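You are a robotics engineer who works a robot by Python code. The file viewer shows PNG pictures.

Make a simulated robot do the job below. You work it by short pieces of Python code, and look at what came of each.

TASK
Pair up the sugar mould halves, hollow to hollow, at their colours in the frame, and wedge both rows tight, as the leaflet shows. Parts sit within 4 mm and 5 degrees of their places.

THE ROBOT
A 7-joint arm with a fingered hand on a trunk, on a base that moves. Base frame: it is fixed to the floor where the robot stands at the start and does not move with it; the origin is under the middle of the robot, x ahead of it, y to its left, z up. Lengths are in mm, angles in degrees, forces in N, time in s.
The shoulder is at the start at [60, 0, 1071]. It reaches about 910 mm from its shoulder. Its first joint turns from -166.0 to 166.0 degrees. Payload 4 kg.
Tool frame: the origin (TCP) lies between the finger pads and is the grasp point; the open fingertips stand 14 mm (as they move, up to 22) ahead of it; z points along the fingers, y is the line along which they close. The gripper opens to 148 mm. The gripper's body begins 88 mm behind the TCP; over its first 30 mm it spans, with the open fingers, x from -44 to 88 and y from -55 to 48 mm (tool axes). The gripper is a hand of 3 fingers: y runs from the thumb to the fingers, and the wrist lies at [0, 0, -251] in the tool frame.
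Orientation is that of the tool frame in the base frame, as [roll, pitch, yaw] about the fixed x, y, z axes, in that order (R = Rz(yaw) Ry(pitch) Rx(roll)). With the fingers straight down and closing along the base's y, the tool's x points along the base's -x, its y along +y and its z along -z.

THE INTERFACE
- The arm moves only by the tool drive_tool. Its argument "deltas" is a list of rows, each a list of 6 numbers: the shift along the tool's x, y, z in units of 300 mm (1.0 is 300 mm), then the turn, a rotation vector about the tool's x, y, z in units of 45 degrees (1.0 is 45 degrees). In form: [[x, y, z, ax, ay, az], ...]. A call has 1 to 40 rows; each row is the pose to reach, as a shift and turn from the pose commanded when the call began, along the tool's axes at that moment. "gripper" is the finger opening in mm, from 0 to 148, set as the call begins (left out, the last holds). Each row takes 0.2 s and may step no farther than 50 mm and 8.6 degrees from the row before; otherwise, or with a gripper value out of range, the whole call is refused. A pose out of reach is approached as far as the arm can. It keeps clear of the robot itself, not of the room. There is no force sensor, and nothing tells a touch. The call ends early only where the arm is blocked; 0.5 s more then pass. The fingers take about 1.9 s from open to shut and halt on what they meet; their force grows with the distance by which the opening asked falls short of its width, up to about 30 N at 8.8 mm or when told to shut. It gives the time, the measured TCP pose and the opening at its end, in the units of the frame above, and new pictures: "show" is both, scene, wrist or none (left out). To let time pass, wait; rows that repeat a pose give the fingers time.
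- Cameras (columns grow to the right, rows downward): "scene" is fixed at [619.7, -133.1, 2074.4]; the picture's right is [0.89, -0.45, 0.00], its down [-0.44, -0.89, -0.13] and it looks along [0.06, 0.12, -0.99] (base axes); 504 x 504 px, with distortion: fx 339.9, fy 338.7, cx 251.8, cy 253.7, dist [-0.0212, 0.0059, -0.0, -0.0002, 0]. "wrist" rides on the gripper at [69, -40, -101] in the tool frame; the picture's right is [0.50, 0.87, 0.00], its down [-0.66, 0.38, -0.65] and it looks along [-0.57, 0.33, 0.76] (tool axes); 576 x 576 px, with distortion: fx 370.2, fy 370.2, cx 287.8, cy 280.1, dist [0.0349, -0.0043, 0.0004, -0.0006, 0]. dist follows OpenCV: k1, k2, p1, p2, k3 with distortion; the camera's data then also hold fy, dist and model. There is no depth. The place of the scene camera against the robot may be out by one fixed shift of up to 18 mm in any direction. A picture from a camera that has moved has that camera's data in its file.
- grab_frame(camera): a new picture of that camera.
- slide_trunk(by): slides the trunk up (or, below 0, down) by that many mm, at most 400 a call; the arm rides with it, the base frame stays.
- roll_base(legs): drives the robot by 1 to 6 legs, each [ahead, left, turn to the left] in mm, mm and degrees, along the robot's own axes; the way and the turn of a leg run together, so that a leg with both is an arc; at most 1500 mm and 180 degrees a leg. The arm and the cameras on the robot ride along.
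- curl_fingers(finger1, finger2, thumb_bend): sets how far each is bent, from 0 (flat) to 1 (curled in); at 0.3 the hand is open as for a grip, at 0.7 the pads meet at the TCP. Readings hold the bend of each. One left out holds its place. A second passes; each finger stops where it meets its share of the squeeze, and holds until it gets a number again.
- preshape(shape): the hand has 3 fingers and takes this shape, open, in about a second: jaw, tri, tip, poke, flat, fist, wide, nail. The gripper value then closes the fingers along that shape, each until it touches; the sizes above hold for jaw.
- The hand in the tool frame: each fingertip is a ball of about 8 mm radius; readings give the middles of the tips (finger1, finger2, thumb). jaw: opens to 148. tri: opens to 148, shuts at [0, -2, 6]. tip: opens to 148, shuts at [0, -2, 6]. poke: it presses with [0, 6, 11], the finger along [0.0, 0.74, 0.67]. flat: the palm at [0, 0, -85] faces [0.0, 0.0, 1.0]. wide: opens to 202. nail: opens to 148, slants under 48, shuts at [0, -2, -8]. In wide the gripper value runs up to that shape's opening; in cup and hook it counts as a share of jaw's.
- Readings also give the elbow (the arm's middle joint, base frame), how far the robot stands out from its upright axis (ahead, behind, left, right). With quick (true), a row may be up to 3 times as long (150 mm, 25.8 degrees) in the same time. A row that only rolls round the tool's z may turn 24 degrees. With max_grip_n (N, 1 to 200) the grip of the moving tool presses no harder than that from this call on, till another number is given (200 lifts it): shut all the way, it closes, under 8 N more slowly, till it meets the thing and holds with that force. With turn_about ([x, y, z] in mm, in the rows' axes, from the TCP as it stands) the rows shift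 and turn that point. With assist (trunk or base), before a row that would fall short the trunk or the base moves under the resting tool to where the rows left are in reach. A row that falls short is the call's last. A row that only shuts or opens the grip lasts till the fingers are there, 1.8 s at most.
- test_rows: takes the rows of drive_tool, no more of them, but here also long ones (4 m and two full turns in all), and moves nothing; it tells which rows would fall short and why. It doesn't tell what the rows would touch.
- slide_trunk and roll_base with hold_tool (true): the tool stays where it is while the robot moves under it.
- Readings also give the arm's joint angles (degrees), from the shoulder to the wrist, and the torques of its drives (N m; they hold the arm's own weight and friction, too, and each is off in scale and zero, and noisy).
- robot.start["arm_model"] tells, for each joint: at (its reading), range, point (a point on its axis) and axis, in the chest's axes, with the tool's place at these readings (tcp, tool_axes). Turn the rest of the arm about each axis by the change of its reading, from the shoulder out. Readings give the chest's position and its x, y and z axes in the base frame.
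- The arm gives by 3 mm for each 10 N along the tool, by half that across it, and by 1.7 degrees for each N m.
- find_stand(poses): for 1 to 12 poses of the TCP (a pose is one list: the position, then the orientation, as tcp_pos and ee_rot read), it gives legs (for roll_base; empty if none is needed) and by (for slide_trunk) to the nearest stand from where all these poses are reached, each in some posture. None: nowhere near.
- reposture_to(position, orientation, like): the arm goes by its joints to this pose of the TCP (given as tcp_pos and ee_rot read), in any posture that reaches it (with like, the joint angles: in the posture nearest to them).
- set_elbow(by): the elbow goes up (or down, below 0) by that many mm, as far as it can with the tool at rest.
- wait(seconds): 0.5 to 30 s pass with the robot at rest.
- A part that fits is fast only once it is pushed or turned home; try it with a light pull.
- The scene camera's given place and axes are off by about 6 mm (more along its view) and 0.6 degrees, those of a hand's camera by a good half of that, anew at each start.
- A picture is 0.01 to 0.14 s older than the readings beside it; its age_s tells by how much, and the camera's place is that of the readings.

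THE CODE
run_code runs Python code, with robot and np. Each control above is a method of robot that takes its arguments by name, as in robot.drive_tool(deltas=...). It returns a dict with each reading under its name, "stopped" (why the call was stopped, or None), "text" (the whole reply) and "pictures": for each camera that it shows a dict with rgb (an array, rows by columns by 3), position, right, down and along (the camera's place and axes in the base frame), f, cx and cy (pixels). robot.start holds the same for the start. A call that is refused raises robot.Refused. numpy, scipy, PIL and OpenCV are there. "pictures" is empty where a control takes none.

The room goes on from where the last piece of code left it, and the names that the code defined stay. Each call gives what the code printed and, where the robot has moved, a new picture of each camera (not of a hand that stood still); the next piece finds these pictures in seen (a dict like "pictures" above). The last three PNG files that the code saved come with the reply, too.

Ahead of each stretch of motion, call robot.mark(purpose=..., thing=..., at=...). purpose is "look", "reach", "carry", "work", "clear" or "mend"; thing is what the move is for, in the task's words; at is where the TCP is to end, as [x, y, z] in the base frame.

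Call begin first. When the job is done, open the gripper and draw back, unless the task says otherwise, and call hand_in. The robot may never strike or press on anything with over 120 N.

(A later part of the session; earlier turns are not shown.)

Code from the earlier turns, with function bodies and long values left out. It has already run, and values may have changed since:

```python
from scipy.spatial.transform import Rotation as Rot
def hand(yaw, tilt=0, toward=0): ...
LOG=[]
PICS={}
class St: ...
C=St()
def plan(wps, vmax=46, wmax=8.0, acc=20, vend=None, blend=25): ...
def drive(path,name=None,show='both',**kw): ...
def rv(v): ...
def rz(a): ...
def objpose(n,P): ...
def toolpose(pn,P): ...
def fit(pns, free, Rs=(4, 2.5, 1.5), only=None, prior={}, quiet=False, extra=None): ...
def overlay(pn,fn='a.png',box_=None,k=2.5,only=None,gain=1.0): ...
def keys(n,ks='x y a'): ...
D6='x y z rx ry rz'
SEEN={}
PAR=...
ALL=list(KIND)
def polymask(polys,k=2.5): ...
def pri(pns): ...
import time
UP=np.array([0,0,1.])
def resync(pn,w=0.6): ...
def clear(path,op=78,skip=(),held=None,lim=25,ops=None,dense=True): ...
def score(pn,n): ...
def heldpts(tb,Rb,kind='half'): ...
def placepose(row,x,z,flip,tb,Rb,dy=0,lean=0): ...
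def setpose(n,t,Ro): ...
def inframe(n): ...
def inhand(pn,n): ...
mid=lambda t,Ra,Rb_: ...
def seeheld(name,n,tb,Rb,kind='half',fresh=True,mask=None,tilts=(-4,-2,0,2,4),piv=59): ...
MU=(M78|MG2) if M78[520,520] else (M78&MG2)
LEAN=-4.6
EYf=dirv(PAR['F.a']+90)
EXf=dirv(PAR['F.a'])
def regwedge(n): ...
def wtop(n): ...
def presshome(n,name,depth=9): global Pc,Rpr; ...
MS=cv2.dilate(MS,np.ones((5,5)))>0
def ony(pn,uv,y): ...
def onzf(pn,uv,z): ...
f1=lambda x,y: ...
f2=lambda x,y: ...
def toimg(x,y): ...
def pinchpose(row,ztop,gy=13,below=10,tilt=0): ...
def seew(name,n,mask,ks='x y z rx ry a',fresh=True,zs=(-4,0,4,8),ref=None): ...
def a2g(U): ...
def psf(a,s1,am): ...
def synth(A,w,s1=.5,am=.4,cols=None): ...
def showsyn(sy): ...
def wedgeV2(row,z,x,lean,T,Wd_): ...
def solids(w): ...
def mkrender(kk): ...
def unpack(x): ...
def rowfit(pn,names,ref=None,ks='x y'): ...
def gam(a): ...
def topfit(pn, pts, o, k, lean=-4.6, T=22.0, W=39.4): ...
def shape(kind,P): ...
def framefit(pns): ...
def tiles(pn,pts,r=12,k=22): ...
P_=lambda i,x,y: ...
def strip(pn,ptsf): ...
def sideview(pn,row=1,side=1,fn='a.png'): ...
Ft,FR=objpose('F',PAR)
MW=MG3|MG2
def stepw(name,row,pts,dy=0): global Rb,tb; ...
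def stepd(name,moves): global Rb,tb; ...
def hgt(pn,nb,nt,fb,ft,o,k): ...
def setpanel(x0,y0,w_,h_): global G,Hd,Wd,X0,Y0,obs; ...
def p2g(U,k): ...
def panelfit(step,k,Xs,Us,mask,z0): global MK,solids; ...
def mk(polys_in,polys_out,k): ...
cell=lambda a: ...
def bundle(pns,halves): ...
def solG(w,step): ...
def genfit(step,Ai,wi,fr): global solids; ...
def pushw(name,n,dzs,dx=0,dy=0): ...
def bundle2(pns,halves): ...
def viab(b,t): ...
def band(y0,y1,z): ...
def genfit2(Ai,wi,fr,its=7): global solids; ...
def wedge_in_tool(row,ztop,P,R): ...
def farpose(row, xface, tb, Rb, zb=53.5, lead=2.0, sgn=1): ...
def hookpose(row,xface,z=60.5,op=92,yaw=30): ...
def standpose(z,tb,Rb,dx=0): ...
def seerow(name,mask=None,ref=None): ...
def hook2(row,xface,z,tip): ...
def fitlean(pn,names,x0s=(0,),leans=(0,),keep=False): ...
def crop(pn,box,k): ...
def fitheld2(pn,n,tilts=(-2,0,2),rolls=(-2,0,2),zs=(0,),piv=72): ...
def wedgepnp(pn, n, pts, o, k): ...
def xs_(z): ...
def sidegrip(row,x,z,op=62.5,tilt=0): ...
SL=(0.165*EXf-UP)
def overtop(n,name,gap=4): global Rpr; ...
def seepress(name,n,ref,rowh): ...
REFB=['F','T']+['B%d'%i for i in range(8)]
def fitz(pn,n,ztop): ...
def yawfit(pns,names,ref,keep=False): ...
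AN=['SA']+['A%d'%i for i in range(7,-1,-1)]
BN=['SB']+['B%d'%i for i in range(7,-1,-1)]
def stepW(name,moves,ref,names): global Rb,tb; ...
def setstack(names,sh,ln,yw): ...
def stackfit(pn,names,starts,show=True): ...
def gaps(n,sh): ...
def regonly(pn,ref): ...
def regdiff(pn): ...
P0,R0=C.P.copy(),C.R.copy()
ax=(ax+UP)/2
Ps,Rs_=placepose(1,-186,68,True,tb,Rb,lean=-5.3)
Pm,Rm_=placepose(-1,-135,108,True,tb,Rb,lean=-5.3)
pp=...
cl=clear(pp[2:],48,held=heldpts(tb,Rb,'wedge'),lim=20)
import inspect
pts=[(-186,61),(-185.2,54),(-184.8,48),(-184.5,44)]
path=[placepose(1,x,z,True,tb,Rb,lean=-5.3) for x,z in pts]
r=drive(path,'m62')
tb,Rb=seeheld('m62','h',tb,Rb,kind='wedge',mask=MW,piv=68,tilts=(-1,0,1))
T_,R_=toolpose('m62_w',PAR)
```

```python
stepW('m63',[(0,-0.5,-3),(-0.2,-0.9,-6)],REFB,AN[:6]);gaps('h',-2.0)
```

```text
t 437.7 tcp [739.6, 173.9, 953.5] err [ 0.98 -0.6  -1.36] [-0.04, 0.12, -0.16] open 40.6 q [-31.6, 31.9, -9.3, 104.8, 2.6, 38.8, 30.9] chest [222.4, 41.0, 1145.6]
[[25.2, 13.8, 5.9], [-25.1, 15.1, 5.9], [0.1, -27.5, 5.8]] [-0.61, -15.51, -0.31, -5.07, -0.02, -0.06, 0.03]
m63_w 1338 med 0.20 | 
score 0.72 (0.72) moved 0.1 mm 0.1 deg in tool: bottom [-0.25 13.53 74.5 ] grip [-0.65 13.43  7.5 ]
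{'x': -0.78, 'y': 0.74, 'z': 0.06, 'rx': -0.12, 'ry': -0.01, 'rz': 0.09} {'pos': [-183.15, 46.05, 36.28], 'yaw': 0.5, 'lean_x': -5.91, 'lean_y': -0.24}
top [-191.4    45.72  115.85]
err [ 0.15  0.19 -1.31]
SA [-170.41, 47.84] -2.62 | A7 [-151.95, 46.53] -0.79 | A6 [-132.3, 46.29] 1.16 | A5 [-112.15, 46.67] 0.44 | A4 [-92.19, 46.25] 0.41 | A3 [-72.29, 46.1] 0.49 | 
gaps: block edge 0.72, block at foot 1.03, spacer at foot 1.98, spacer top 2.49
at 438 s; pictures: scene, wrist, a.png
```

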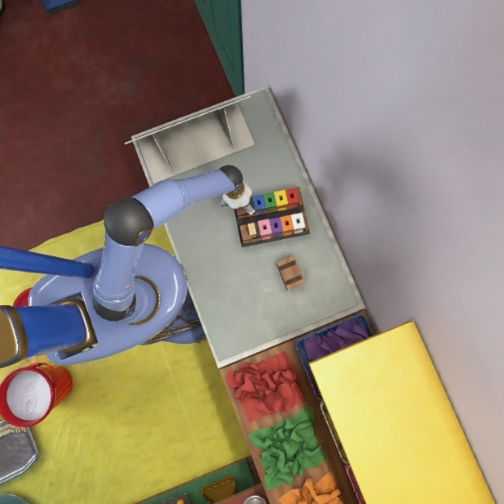

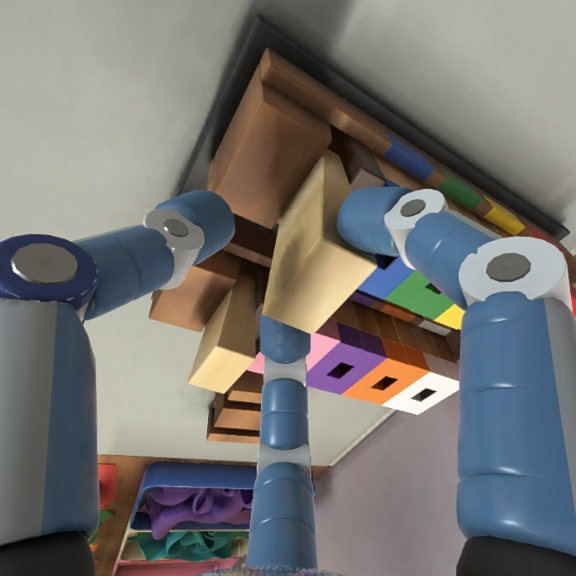

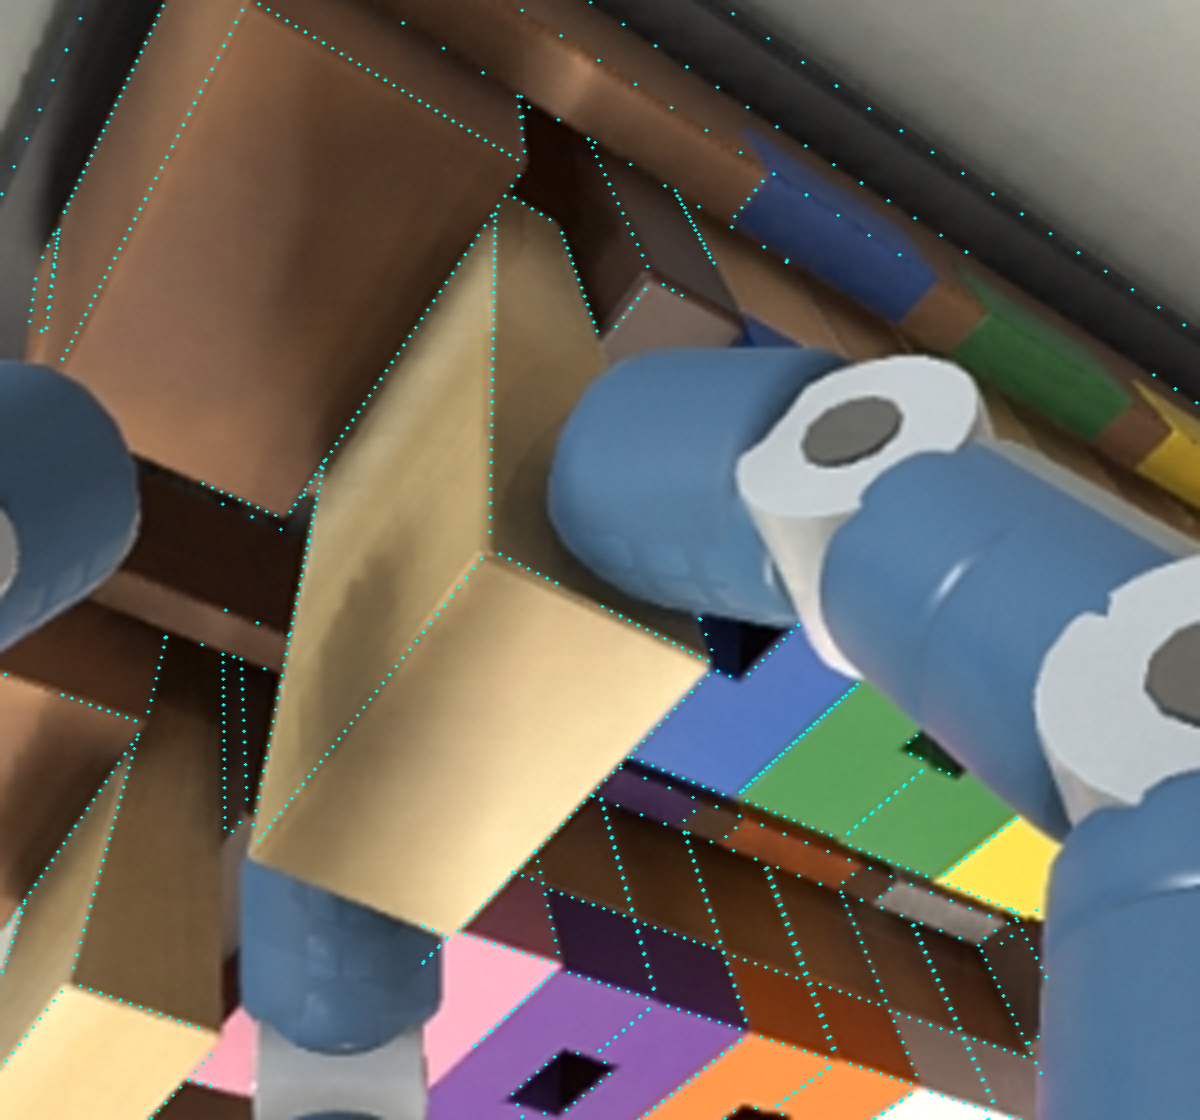

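```python
stepW('m64',[(-0.9,0.5,-1.0)],REFB,AN[:6]);gaps('h',-2.0)
```

```text
t 438.4 tcp [738.2, 176.7, 952.1] err [ 0.31  1.48 -1.76] [-0.04, 0.12, -0.16] open 40.8 q [-31.7, 32.1, -9.3, 104.9, 2.5, 38.6, 31.1] chest [222.3, 41.0, 1145.6]
[[25.2, 13.8, 5.9], [-24.6, 13.9, 5.9], [0.1, -27.5, 5.8]] [0.32, -15.19, -0.14, -5.55, 0.07, 0.01, -0.04]
m64_w 1387 med 0.21 | 
score 0.75 (0.75) moved 0.5 mm 1.5 deg in tool: bottom [-0.58 14.44 74.19] grip [-0.54 13.07  7.21]
{'x': 0.1, 'y': -0.87, 'z': -0.19, 'rx': -0.12, 'ry': -0.06, 'rz': 0.11} {'pos': [-183.02, 46.75, 35.05], 'yaw': -0.44, 'lean_x': -7.04, 'lean_y': 0.11}
top [-192.85   46.9   114.44]
err [ 0.23  0.69 -1.95]
SA [-170.37, 47.93] -2.22 | A7 [-152.41, 46.4] -2.16 | A6 [-132.28, 46.35] 1.38 | A5 [-112.15, 46.7] 0.66 | A4 [-92.16, 46.31] 0.49 | A3 [-72.27, 46.09] 0.49 | 
gaps: block edge 0.31, block at foot 0.95, spacer at foot 1.85, spacer top 2.88
at 438 s; pictures: scene, wrist, a.png
```

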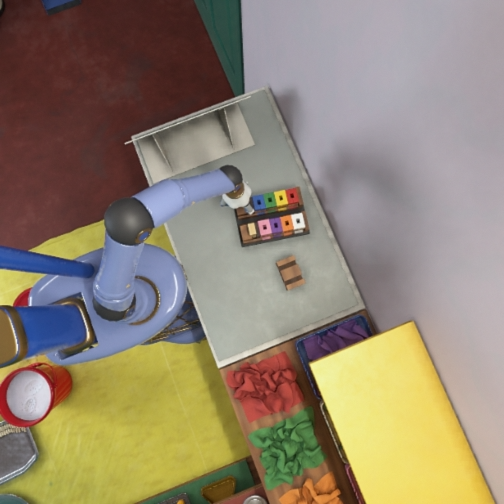

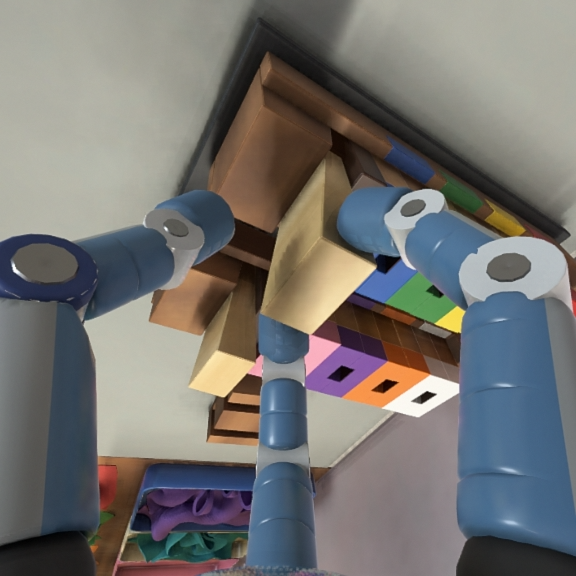

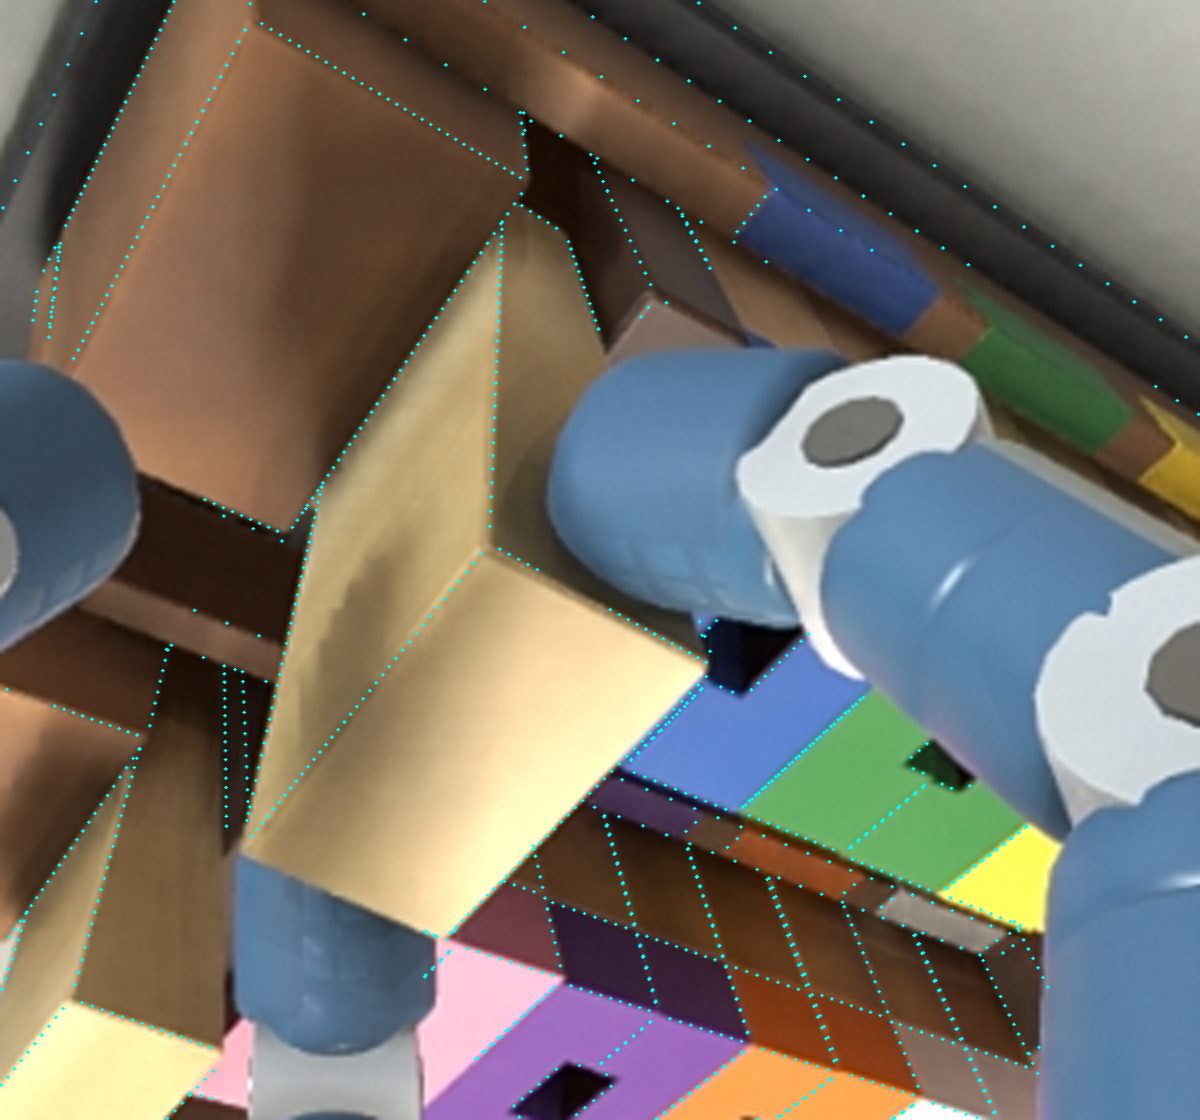

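```python
regwedge('WB')
robot.mark(purpose='clear',thing='wedge (let it seat in the red row)',at=C.P.round().tolist())
r=drive([(C.P,C.R)],'m65',gripper=62);print(r['fingertips']);time.sleep(0.5)
setpose('WB',Ft+FR@[xs_(14),47,14],FR@rv([0,LEAN,0])@rz(180)); seew('m65','WB',MU,zs=(-8,-5,-2,0,2,5),ref=REFB)
overlay('m65_w',k=4,box_=(200,100,500,380))
yawfit(['m65_w'],AN[:6],REFB)
```

```text
t 439.7 tcp [738.3, 176.7, 952.3] err [ 0.41  1.48 -1.56] [-0.04, 0.12, -0.16] open 60.4 q [-31.7, 32.1, -9.3, 104.9, 2.6, 38.6, 31.1] chest [222.2, 41.0, 1145.6]
[[31.7, 20.0, 6.4], [-31.5, 20.3, 5.9], [-0.9, -39.0, 6.1]]
WB 0.62 {'pos': [-180.84, 47.56, 19.49], 'yaw': -0.61, 'lean_x': -4.88, 'lean_y': -3.12} top 99.08 seen tcp [738.32 175.84 952.21] cmd [737.89 175.22 953.86]
SA [-169.46, 47.96] -1.42 | A7 [-151.72, 46.85] -1.9 | A6 [-131.78, 46.34] 1.12 | A5 [-111.72, 46.76] 0.46 | A4 [-91.88, 46.34] 0.69 | A3 [-71.87, 46.19] 0.47 |
at 440 s; pictures: scene, wrist, a.png
```

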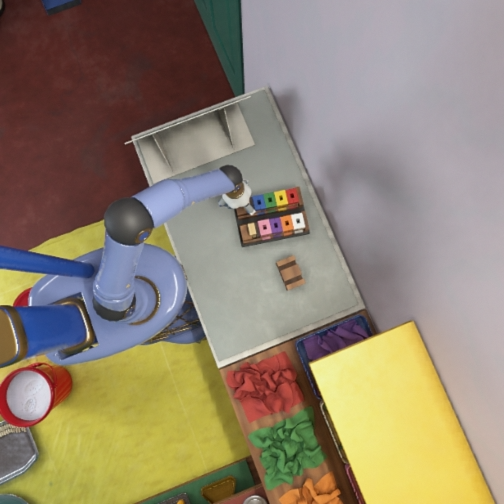

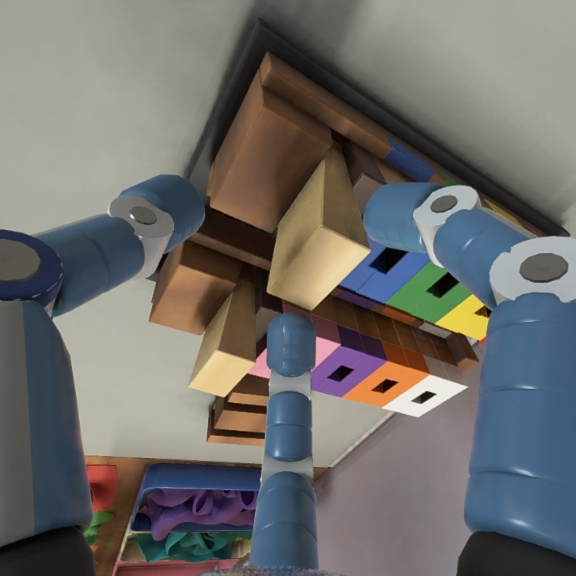

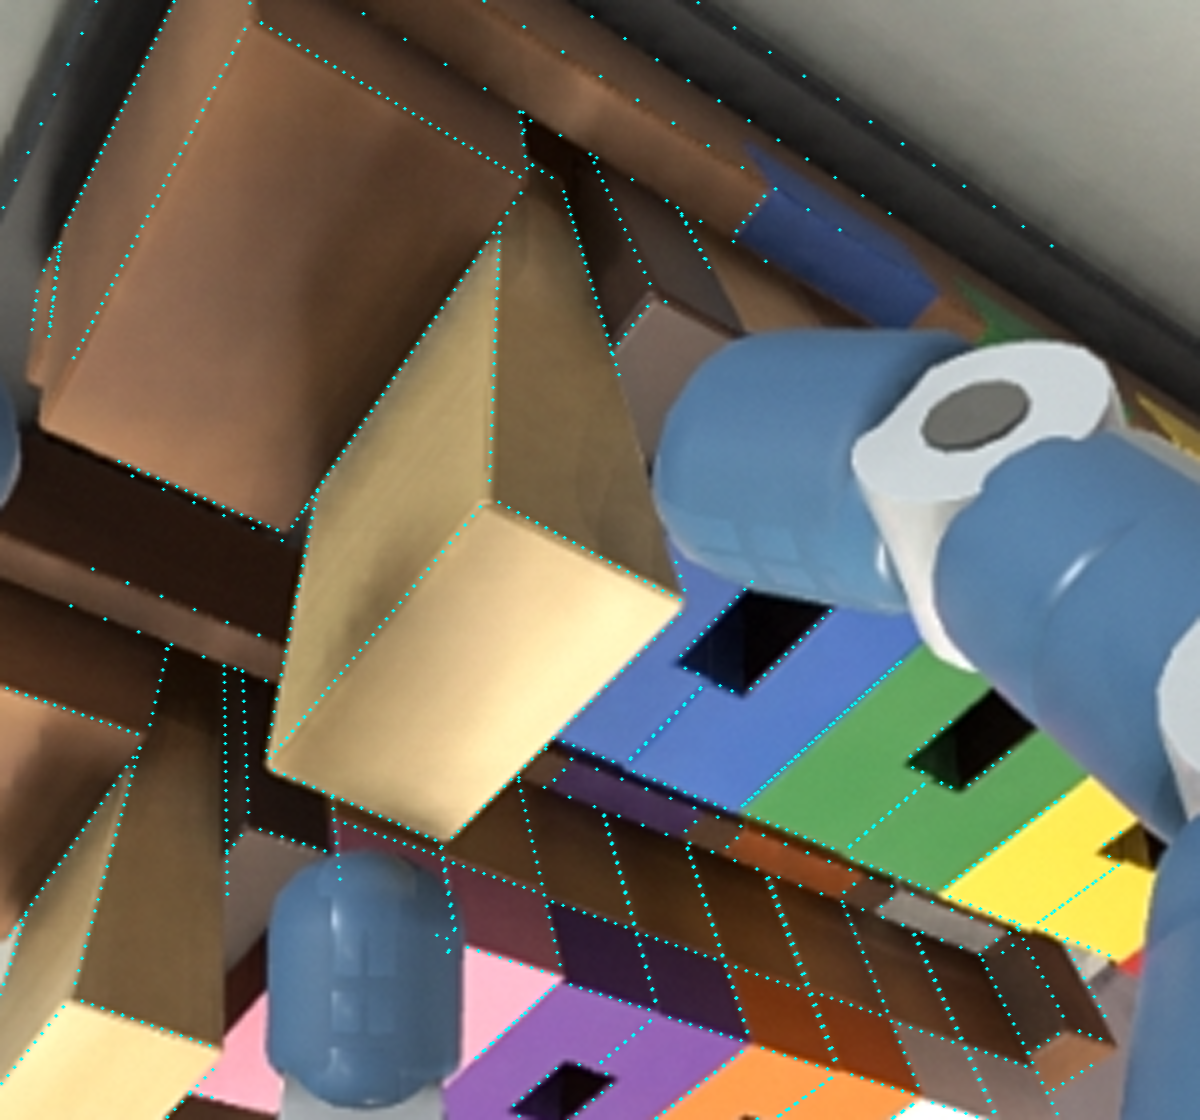

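```python
for i,l in enumerate(LOG):
    if l.get('opening',99)<5 and i>len(LOG)-120: print(i,l.get('name'),l['time_s'],l['opening'],l['fingertips'],l['tcp_pos'],None if 'cmd' not in l else (np.array(l['tcp_pos'])-l['cmd'][0]).round(2))
print(Ft,FR.T@(C.P-Ft),FR.T@(wtop('WB')-Ft),FR.T@SL)
Rpr=hand(PAR['F.a']+90,4.6,PAR['F.a'])
print(FR.T@Rpr, np.degrees(Rot.from_matrix(Rpr@C.R.T).as_rotvec()))
# refine wedge pose with several variants
for ks in ['x y z rx ry a','x y z rx ry']:
    seew('m65','WB',MU,ks=ks,zs=(-1,0,1),ref=REFB,fresh=True)
```

```text
132 None 276.4 4.9 [[7.4, 4.3, 6.3], [-9.2, 5.3, 5.2], [0.2, -12.0, 6.4]] [757.5, 171.7, 938.5] [0.17 0.32 5.47]
204 None 387.7 0.0 [[6.4, 2.4, 6.1], [-3.2, 3.1, 6.0], [0.4, -6.0, 6.1]] [754.4, 171.3, 960.5] [-0.7  -0.48 -0.54]
205 None 388.8 0.0 [[6.4, 2.4, 6.1], [-3.2, 3.1, 6.0], [0.4, -6.0, 6.1]] [756.0, 171.2, 955.9] [-0.22 -0.27  1.86]
206 None 389.8 0.0 [[6.4, 2.4, 6.1], [-3.2, 3.1, 6.0], [0.4, -6.0, 6.1]] [757.9, 173.4, 952.5] [ 0.09 -2.2   1.06]
207 None 390.6 0.0 [[6.4, 2.4, 6.1], [-3.2, 3.1, 6.0], [0.4, -6.0, 6.1]] [757.4, 175.4, 959.9] [ 0.86 -0.55  0.46]
[923.11  75.33 844.54] [-205.24   46.49  109.32] [-187.66   43.2    99.08] [ 0.16 -0.   -1.  ]
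[[ 0.    1.    0.08]
 [ 1.   -0.   -0.  ]
 [ 0.    0.08 -1.  ]] [ 0.37  1.25 -1.14]
WB 0.63 {'pos': [-181.11, 47.76, 19.21], 'yaw': -0.8, 'lean_x': -4.42, 'lean_y': -3.54} top 98.81 seen tcp [738.31 175.77 952.15] cmd [737.89 175.22 953.86]
WB 0.69 {'pos': [-181.16, 48.03, 18.87], 'yaw': -0.82, 'lean_x': -4.12, 'lean_y': -4.14} top 98.45 seen tcp [738.33 175.84 952.2 ] cmd [737.89 175.22 953.86]
at 440 s; pictures: none, as the robot has not moved
```

```python
Fw=lambda v: Ft+FR@np.array(v,float)
ERR=np.array([0.2,0.7,-1.6]);DP=np.array([0.165,0.3,-1.0]);Pc=np.array([-189.6,46.8,113.8])
P0,R0=C.P.copy(),C.R.copy()
robot.mark(purpose='work',thing='wedge (press it to the depth drawn)',at=Fw(Pc+8*DP).round().tolist())
p1=[(P0+4*UP-0.3*EYf,R0),(P0+12*UP-1*EYf+1*EXf,mid(.3,R0,Rpr)),(P0+17*UP-2.5*EYf+4*EXf,mid(.6,R0,Rpr))]
r=drive(p1,'m66');assert not r['stopped']
p2=[(Fw([-196,42.5,128]),Rpr),(Fw(Pc-14*DP-ERR),Rpr),(Fw(Pc-14*DP-ERR),Rpr)]
r=drive(p2,gripper=0,max_grip_n=22);print(r['fingertips'])
p3=[(Fw(Pc-d*DP-ERR),Rpr) for d in (11,7.5,4.5)]
r=drive(p3,'m67');print(r['fingertips'],r['joint torques']);time.sleep(0.5)
seepress('m67','WB',REFB,AN[:6])
```

```text
t 440.7 tcp [740.6, 172.7, 967.6] err [-0.47  0.96 -3.26] [-0.06, -0.27, -0.08] open 61.1 q [-31.2, 30.7, -9.4, 103.7, 2.8, 41.5, 31.1] chest [222.1, 41.0, 1145.6]
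t 441.8 tcp [749.9, 168.5, 972.8] err [ 0.59  1.22 -1.14] [0.01, -0.32, -0.32] open 36.1 q [-29.8, 31.5, -9.3, 101.4, 3.3, 43.3, 30.0] chest [222.2, 41.0, 1145.6]
[[23.7, 12.3, 5.9], [-24.5, 13.3, 5.2], [0.0, -25.0, 6.2]]
t 442.9 tcp [751.8, 170.7, 963.7] err [ 0.22  1.1  -0.74] [-0.08, -0.29, -0.32] open 1.5 q [-30.1, 32.6, -9.2, 101.1, 3.4, 42.5, 30.4] chest [222.3, 41.1, 1145.6]
[[8.2, 5.1, 7.2], [-10.3, 6.1, 5.7], [-0.9, -7.6, 5.7]] [0.04, -16.03, -0.34, -5.24, 0.0, -0.02, -0.05]
WB 0.69 {'pos': [-180.98, 47.91, 18.23], 'yaw': -1.01, 'lean_x': -4.74, 'lean_y': -3.86} top 97.77 seen tcp [750.96 170.91 963.88] cmd [751.58 169.6  964.44]
top [-187.6    42.51   97.77] tips [[-185.8, 54.0, 112.6], [-185.0, 35.5, 114.2], [-198.6, 45.0, 113.0]] touch z [104.61 106.19 104.99] tcp [-191.49   45.84  119.34] err [-0.95  1.09 -0.56]
m67_w [('SA', [-168.93, 47.32, 0.0], 0.52), ('A7', [-151.84, 46.82, 0.0], 0.57), ('A6', [-131.82, 46.4, 0.0], 0.75), ('A5', [-111.88, 46.89, 0.0], 0.6), ('A4', [-91.94, 46.51, 0.0], 0.71), ('A3', [-72.07, 46.63, 0.0], 0.65)]
at 443 s; pictures: scene, wrist, a.png
```

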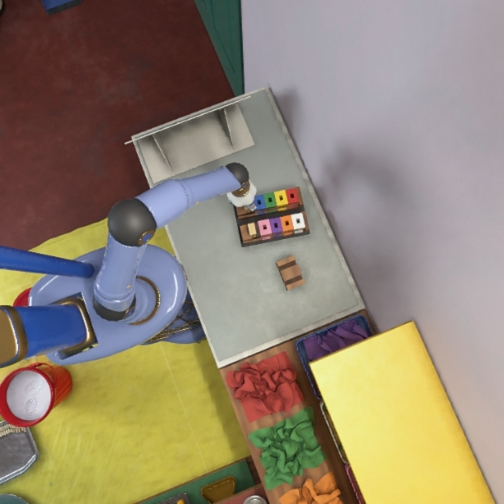

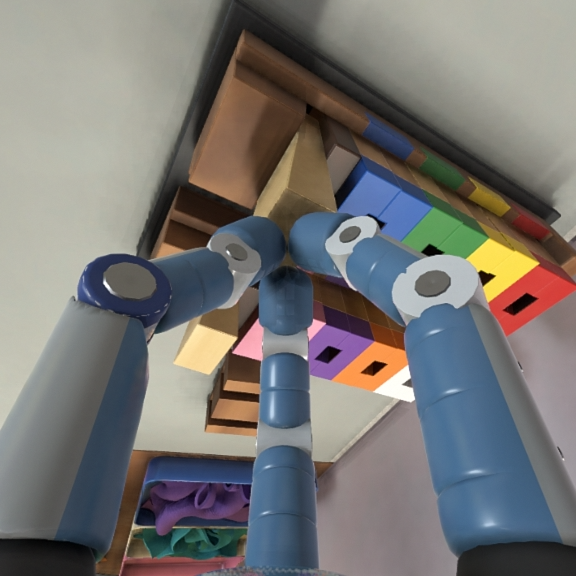

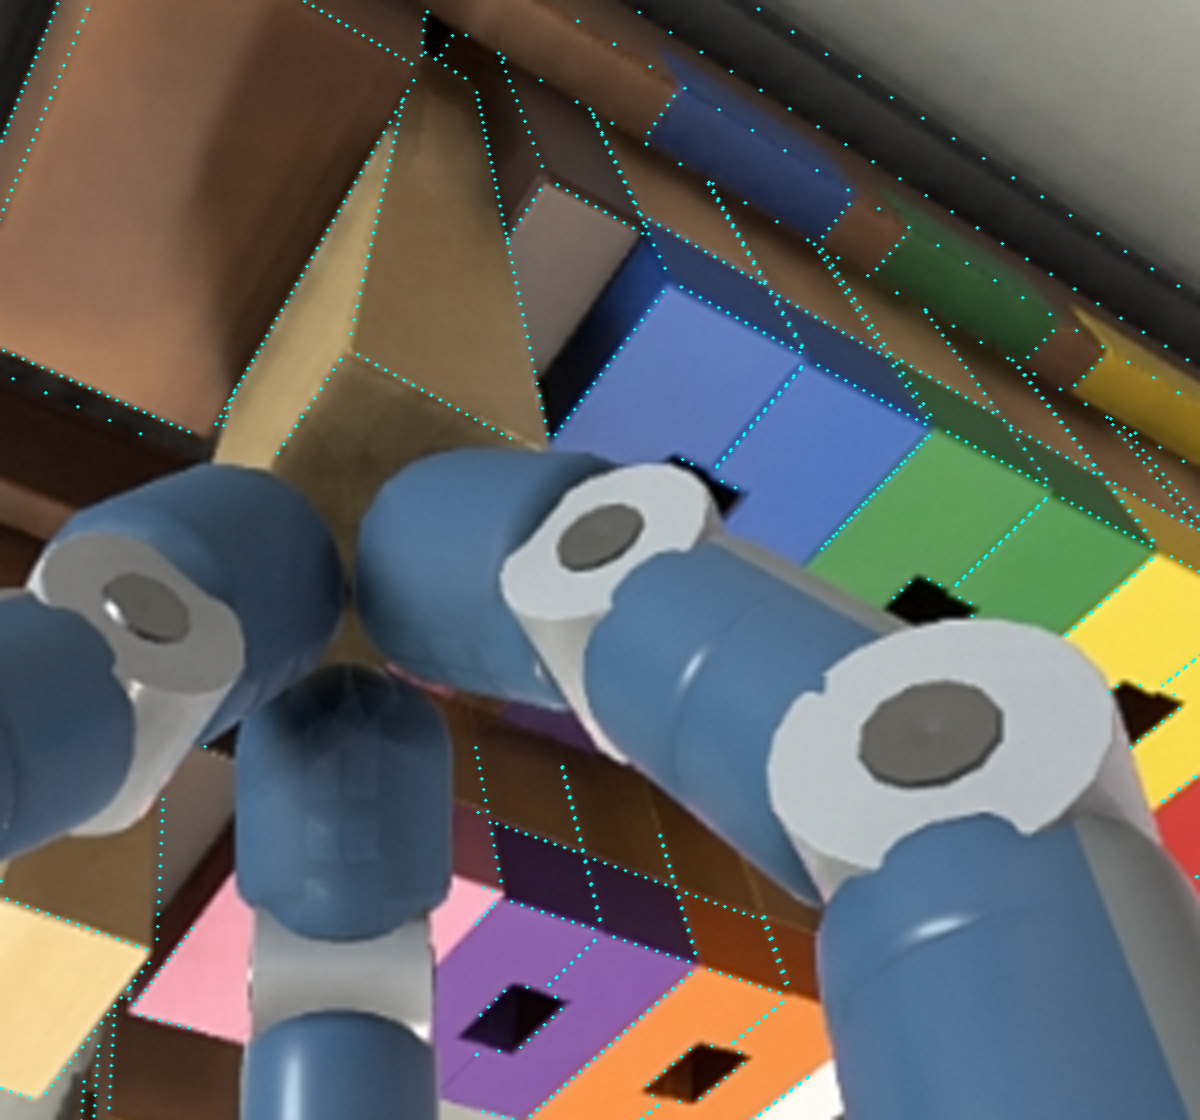

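```python
pns=['m65_w','m66_w','m67_w']
PICS['m66_w']['mask']=MU;SEEN['m66_w']=list(ALL)
for k in D6.split(): PAR['m66_w.'+k]=0.
pr={k:(0,v[1]*1.5) for k,v in pri(['m66_w']).items()}
fit(['m66_w'],keys('m66_w',D6),Rs=(8,4,2,1.5),prior=pr,only=REFB,quiet=True)
for pp in (pns,pns[:2],pns[1:],['m66_w']):
    fit(pp,keys('WB','x y z rx ry a'),Rs=(3,2,1.5,1.5),only=['WB'],quiet=True);print(pp,inframe('WB'),FR.T@(wtop('WB')-Ft))
fit(pns,keys('WB','x y z rx ry a'),Rs=(3,2,1.5,1.5),only=['WB'],quiet=True)
yawfit(pns,AN,REFB)
overlay('m66_w',k=4,box_=(180,80,480,380))
```

```text
['m65_w', 'm66_w', 'm67_w'] {'pos': [-181.21, 47.86, 19.49], 'yaw': -0.44, 'lean_x': -4.65, 'lean_y': -3.4} [-187.69   43.11   99.08]
['m65_w', 'm66_w'] {'pos': [-181.12, 47.77, 19.43], 'yaw': -0.65, 'lean_x': -4.64, 'lean_y': -3.33} [-187.6    43.12   99.03]
['m66_w', 'm67_w'] {'pos': [-181.28, 47.87, 19.27], 'yaw': -0.54, 'lean_x': -4.54, 'lean_y': -3.53} [-187.61   42.94   98.86]
['m66_w'] {'pos': [-181.08, 47.65, 19.17], 'yaw': -0.74, 'lean_x': -4.61, 'lean_y': -3.37} [-187.51   42.94   98.77]
SA [-168.35, 47.28] 1.58 | A7 [-152.03, 46.77] -0.69 | A6 [-131.67, 46.35] 0.62 | A5 [-111.76, 46.82] 0.61 | A4 [-91.82, 46.44] 0.52 | A3 [-71.87, 46.54] 0.16 | A2 [-51.61, 47.43] 0.57 | A1 [-31.61, 46.1] 0.58 | A0 [-11.85, 46.33] 0.46 |
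at 443 s; pictures: a.png
```

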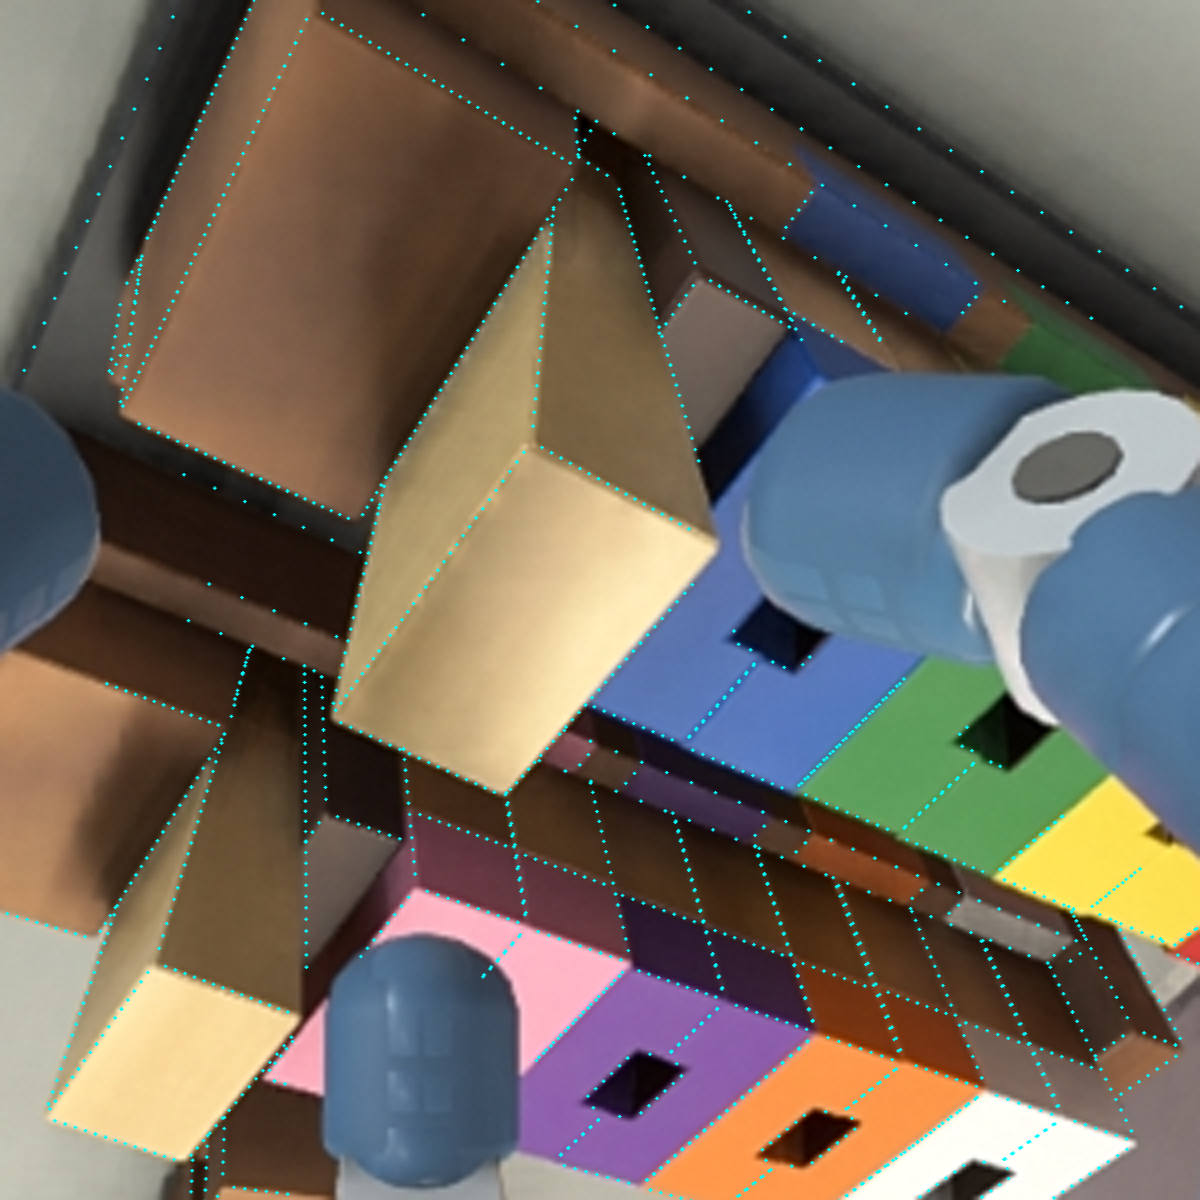

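```python
Q0=FR.T@(C.P-Ft)
def Qd(d): return Q0+d*DP+np.array([0.8*min(1,d/5),0,0])
r=drive([(Fw(Qd(d)),Rpr) for d in (3,5.3,6.8,8.1,9.2)],'m68');print(r['fingertips'],r['joint torques']);time.sleep(0.5)
seepress('m68','WB',REFB,AN[:6])
```

```text
t 444.4 tcp [754.9, 173.1, 954.5] err [ 0.34  1.46 -0.74] [-0.08, -0.29, -0.32] open 0.0 q [-29.9, 34.2, -9.0, 100.4, 3.6, 41.6, 30.4] chest [222.2, 41.0, 1145.6]
[[5.1, 3.3, 7.3], [-5.6, 3.7, 5.8], [-0.1, -4.9, 6.0]] [-0.14, -15.35, -0.28, -5.22, 0.0, -0.07, 0.02]
WB 0.73 {'pos': [-180.94, 48.21, 16.38], 'yaw': 0.15, 'lean_x': -3.96, 'lean_y': -3.7} top 96.02 seen tcp [754.83 172.65 953.85] cmd [754.56 171.64 955.24]
top [-186.48   43.04   96.02] tips [[-184.3, 53.6, 102.3], [-184.1, 42.9, 103.9], [-192.6, 48.5, 102.9]] touch z [94.33 95.85 94.9 ] tcp [-188.24   48.56  109.31] err [-0.01  1.05 -1.39]
m68_w [('SA', [-168.21, 47.41, 0.0], 0.55), ('A7', [-151.11, 46.89, 0.0], 0.58), ('A6', [-131.95, 46.54, 0.0], 0.59), ('A5', [-112.12, 46.95, 0.0], 0.57), ('A4', [-91.22, 46.52, 0.0], 0.57), ('A3', [-71.37, 46.7, 0.0], 0.65)]
at 444 s; pictures: scene, wrist, a.png
```

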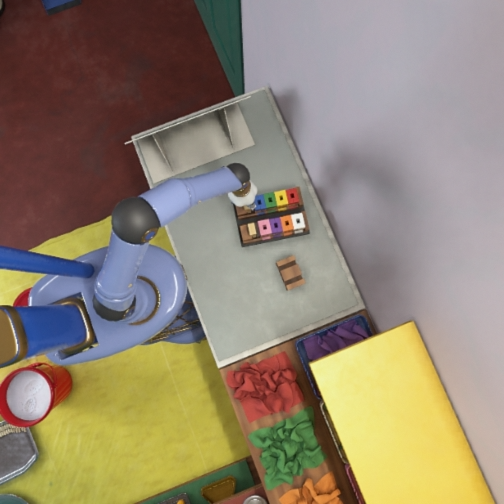

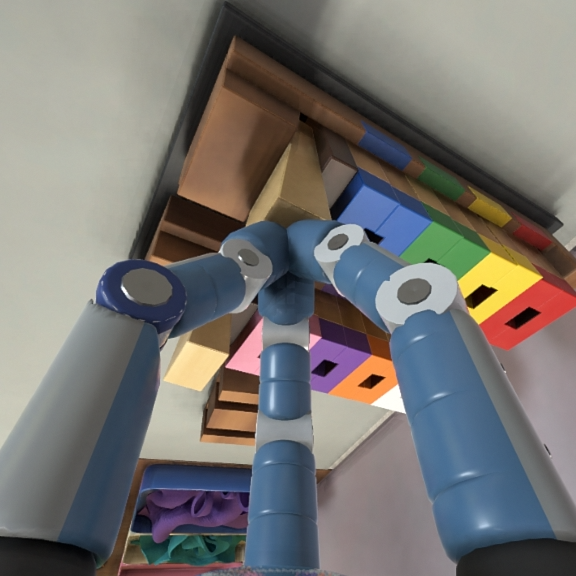

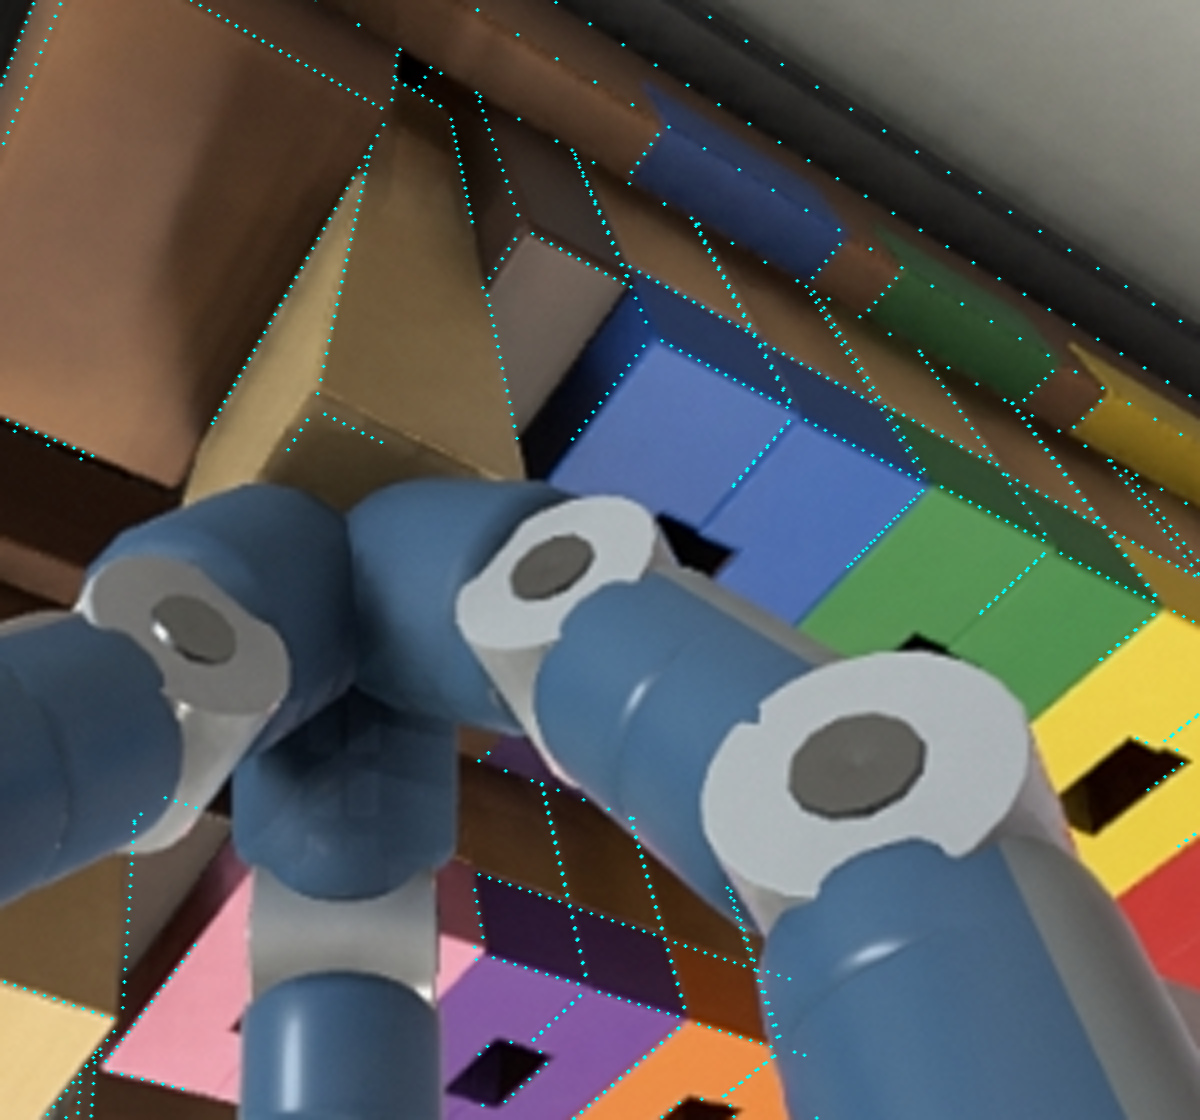

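```python
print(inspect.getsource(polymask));print(type(MS), MS.shape if hasattr(MS,'shape') else MS)
import cv2
from PIL import Image
im=PICS['m68_w']['rgb'].copy()
try:
    m=np.array(MS,bool);im[m]=(im[m]*0.5).astype('uint8')
except Exception as e: print(e)
Image.fromarray(cv2.resize(im,None,fx=2,fy=2)).save('b.png')
```

```text
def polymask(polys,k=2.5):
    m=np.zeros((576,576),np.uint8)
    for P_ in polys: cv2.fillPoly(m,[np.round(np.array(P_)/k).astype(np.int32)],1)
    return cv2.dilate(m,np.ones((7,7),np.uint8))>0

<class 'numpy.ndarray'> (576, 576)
at 444 s; pictures: b.png
```

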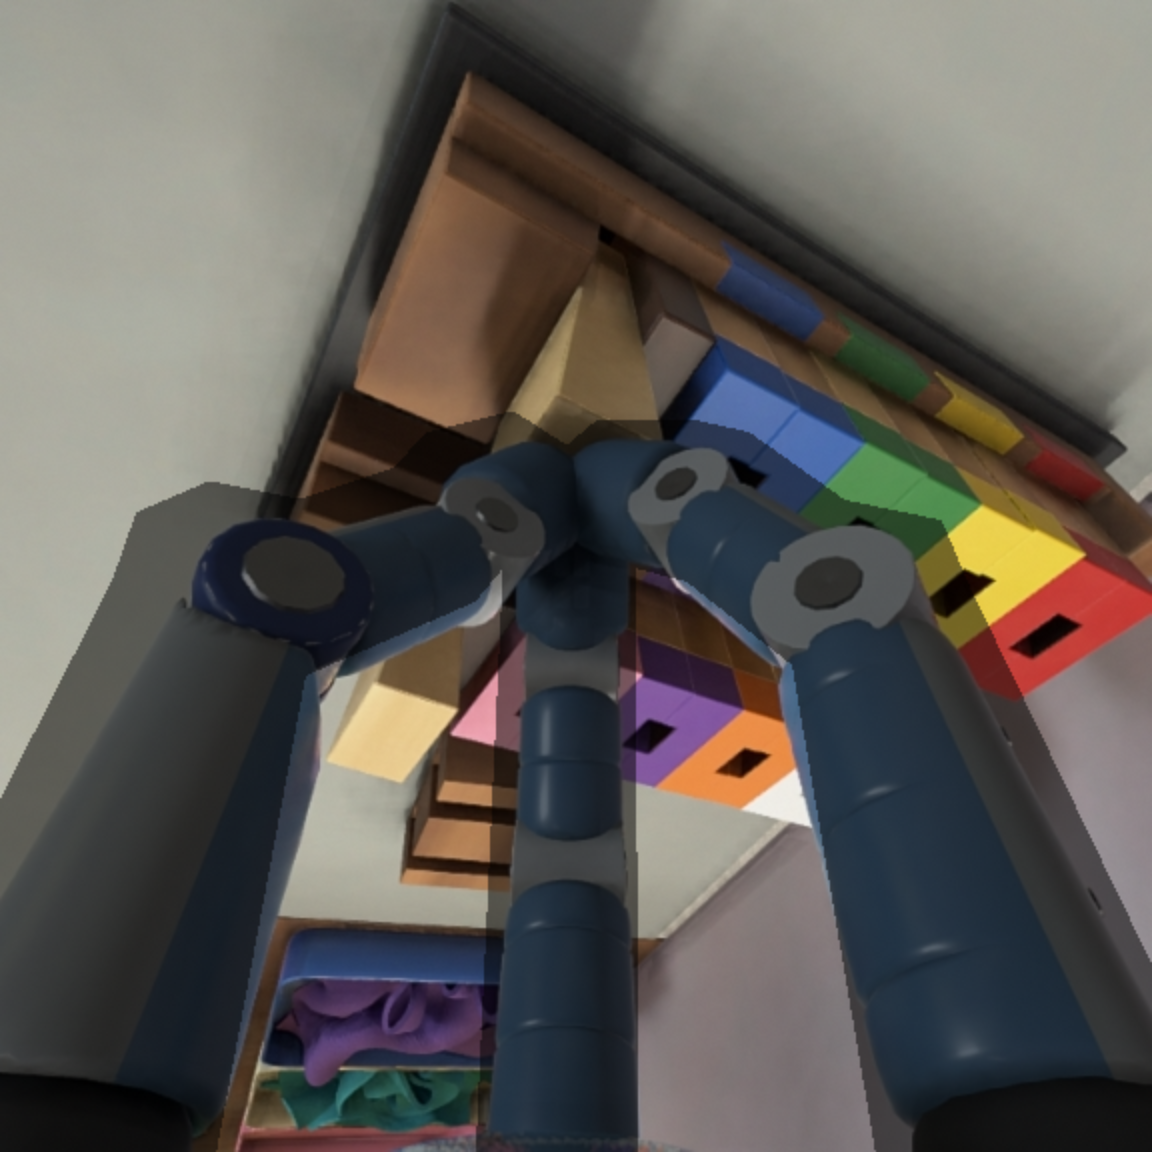

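```python
MS2=polymask([[(0,1152),(0,985),(190,595),(200,550),(240,522),(300,520),(345,535),(440,505),(447,482),(480,458),(530,443),(575,453),(610,441),(690,442),(728,460),(735,487),(820,527),(875,530),(910,560),(925,620),(1152,1035),(1152,1152),(920,1152),(870,1050),(780,670),(660,575),(632,568),(630,700),(640,1152),(490,1152),(515,620),(500,622),(450,630),(325,700),(318,780),(225,1120)]],k=2)
def seeW(name,z0,y0s=(47.5,),leans=(-3.5,-2.5,-1.5,0),mask=MS2):
    pn=name+'_w';PICS[pn]['mask']=mask;SEEN[pn]=list(ALL)
    pr={k:(0,v[1]*1.5) for k,v in pri([pn]).items()}
    fit([pn],keys(pn,D6),Rs=(3,2,1.5),prior=pr,only=REFB,quiet=True)
    res=[]
    for dz in(-1.5,0,1.5):
      for l in leans:
        z=z0+dz-79.7
        setpose('WB',Fw([xs_(z),y0s[0],z]),FR@rv([-l,LEAN,0])@rz(180))
        try: fit([pn],keys('WB','x y z rx ry a'),Rs=(3,2,1.5,1.5),only=['WB'],quiet=True)
        except Exception: continue
        res.append((score(pn,'WB'),objpose('WB',PAR),inframe('WB'),FR.T@(wtop('WB')-Ft)))
    res.sort(key=lambda a:-a[0])
    for a in res[:5]: print(round(a[0],2),a[2],a[3])
    setpose('WB',*res[0][1]);overlay(pn,k=5,box_=(210,90,410,290))
seeW('m68',94.5)
yawfit(['m68_w'],AN,REFB)
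```

```text
0.74 {'pos': [-180.26, 47.58, 14.44], 'yaw': -0.96, 'lean_x': -4.83, 'lean_y': -2.9} [-187.01   43.53   94.05]
0.74 {'pos': [-180.26, 47.59, 14.44], 'yaw': -0.96, 'lean_x': -4.83, 'lean_y': -2.9} [-187.01   43.53   94.06]
0.74 {'pos': [-180.26, 47.58, 14.44], 'yaw': -0.96, 'lean_x': -4.83, 'lean_y': -2.9} [-187.01   43.53   94.06]
0.74 {'pos': [-180.26, 47.59, 14.44], 'yaw': -0.96, 'lean_x': -4.83, 'lean_y': -2.9} [-187.01   43.53   94.06]
0.74 {'pos': [-180.27, 47.6, 14.48], 'yaw': -0.96, 'lean_x': -4.83, 'lean_y': -2.9} [-187.02   43.54   94.1 ]
SA [-167.7, 47.32] 1.47 | A7 [-151.16, 46.84] -0.12 | A6 [-131.77, 46.5] 0.92 | A5 [-111.94, 46.92] 0.5 | A4 [-91.52, 46.51] -0.99 | A3 [-71.26, 46.66] 0.12 | A2 [-50.96, 47.5] 0.65 | A1 [-30.93, 46.04] 0.53 | A0 [-11.14, 46.3] 0.18 |
at 444 s; pictures: a.png
```

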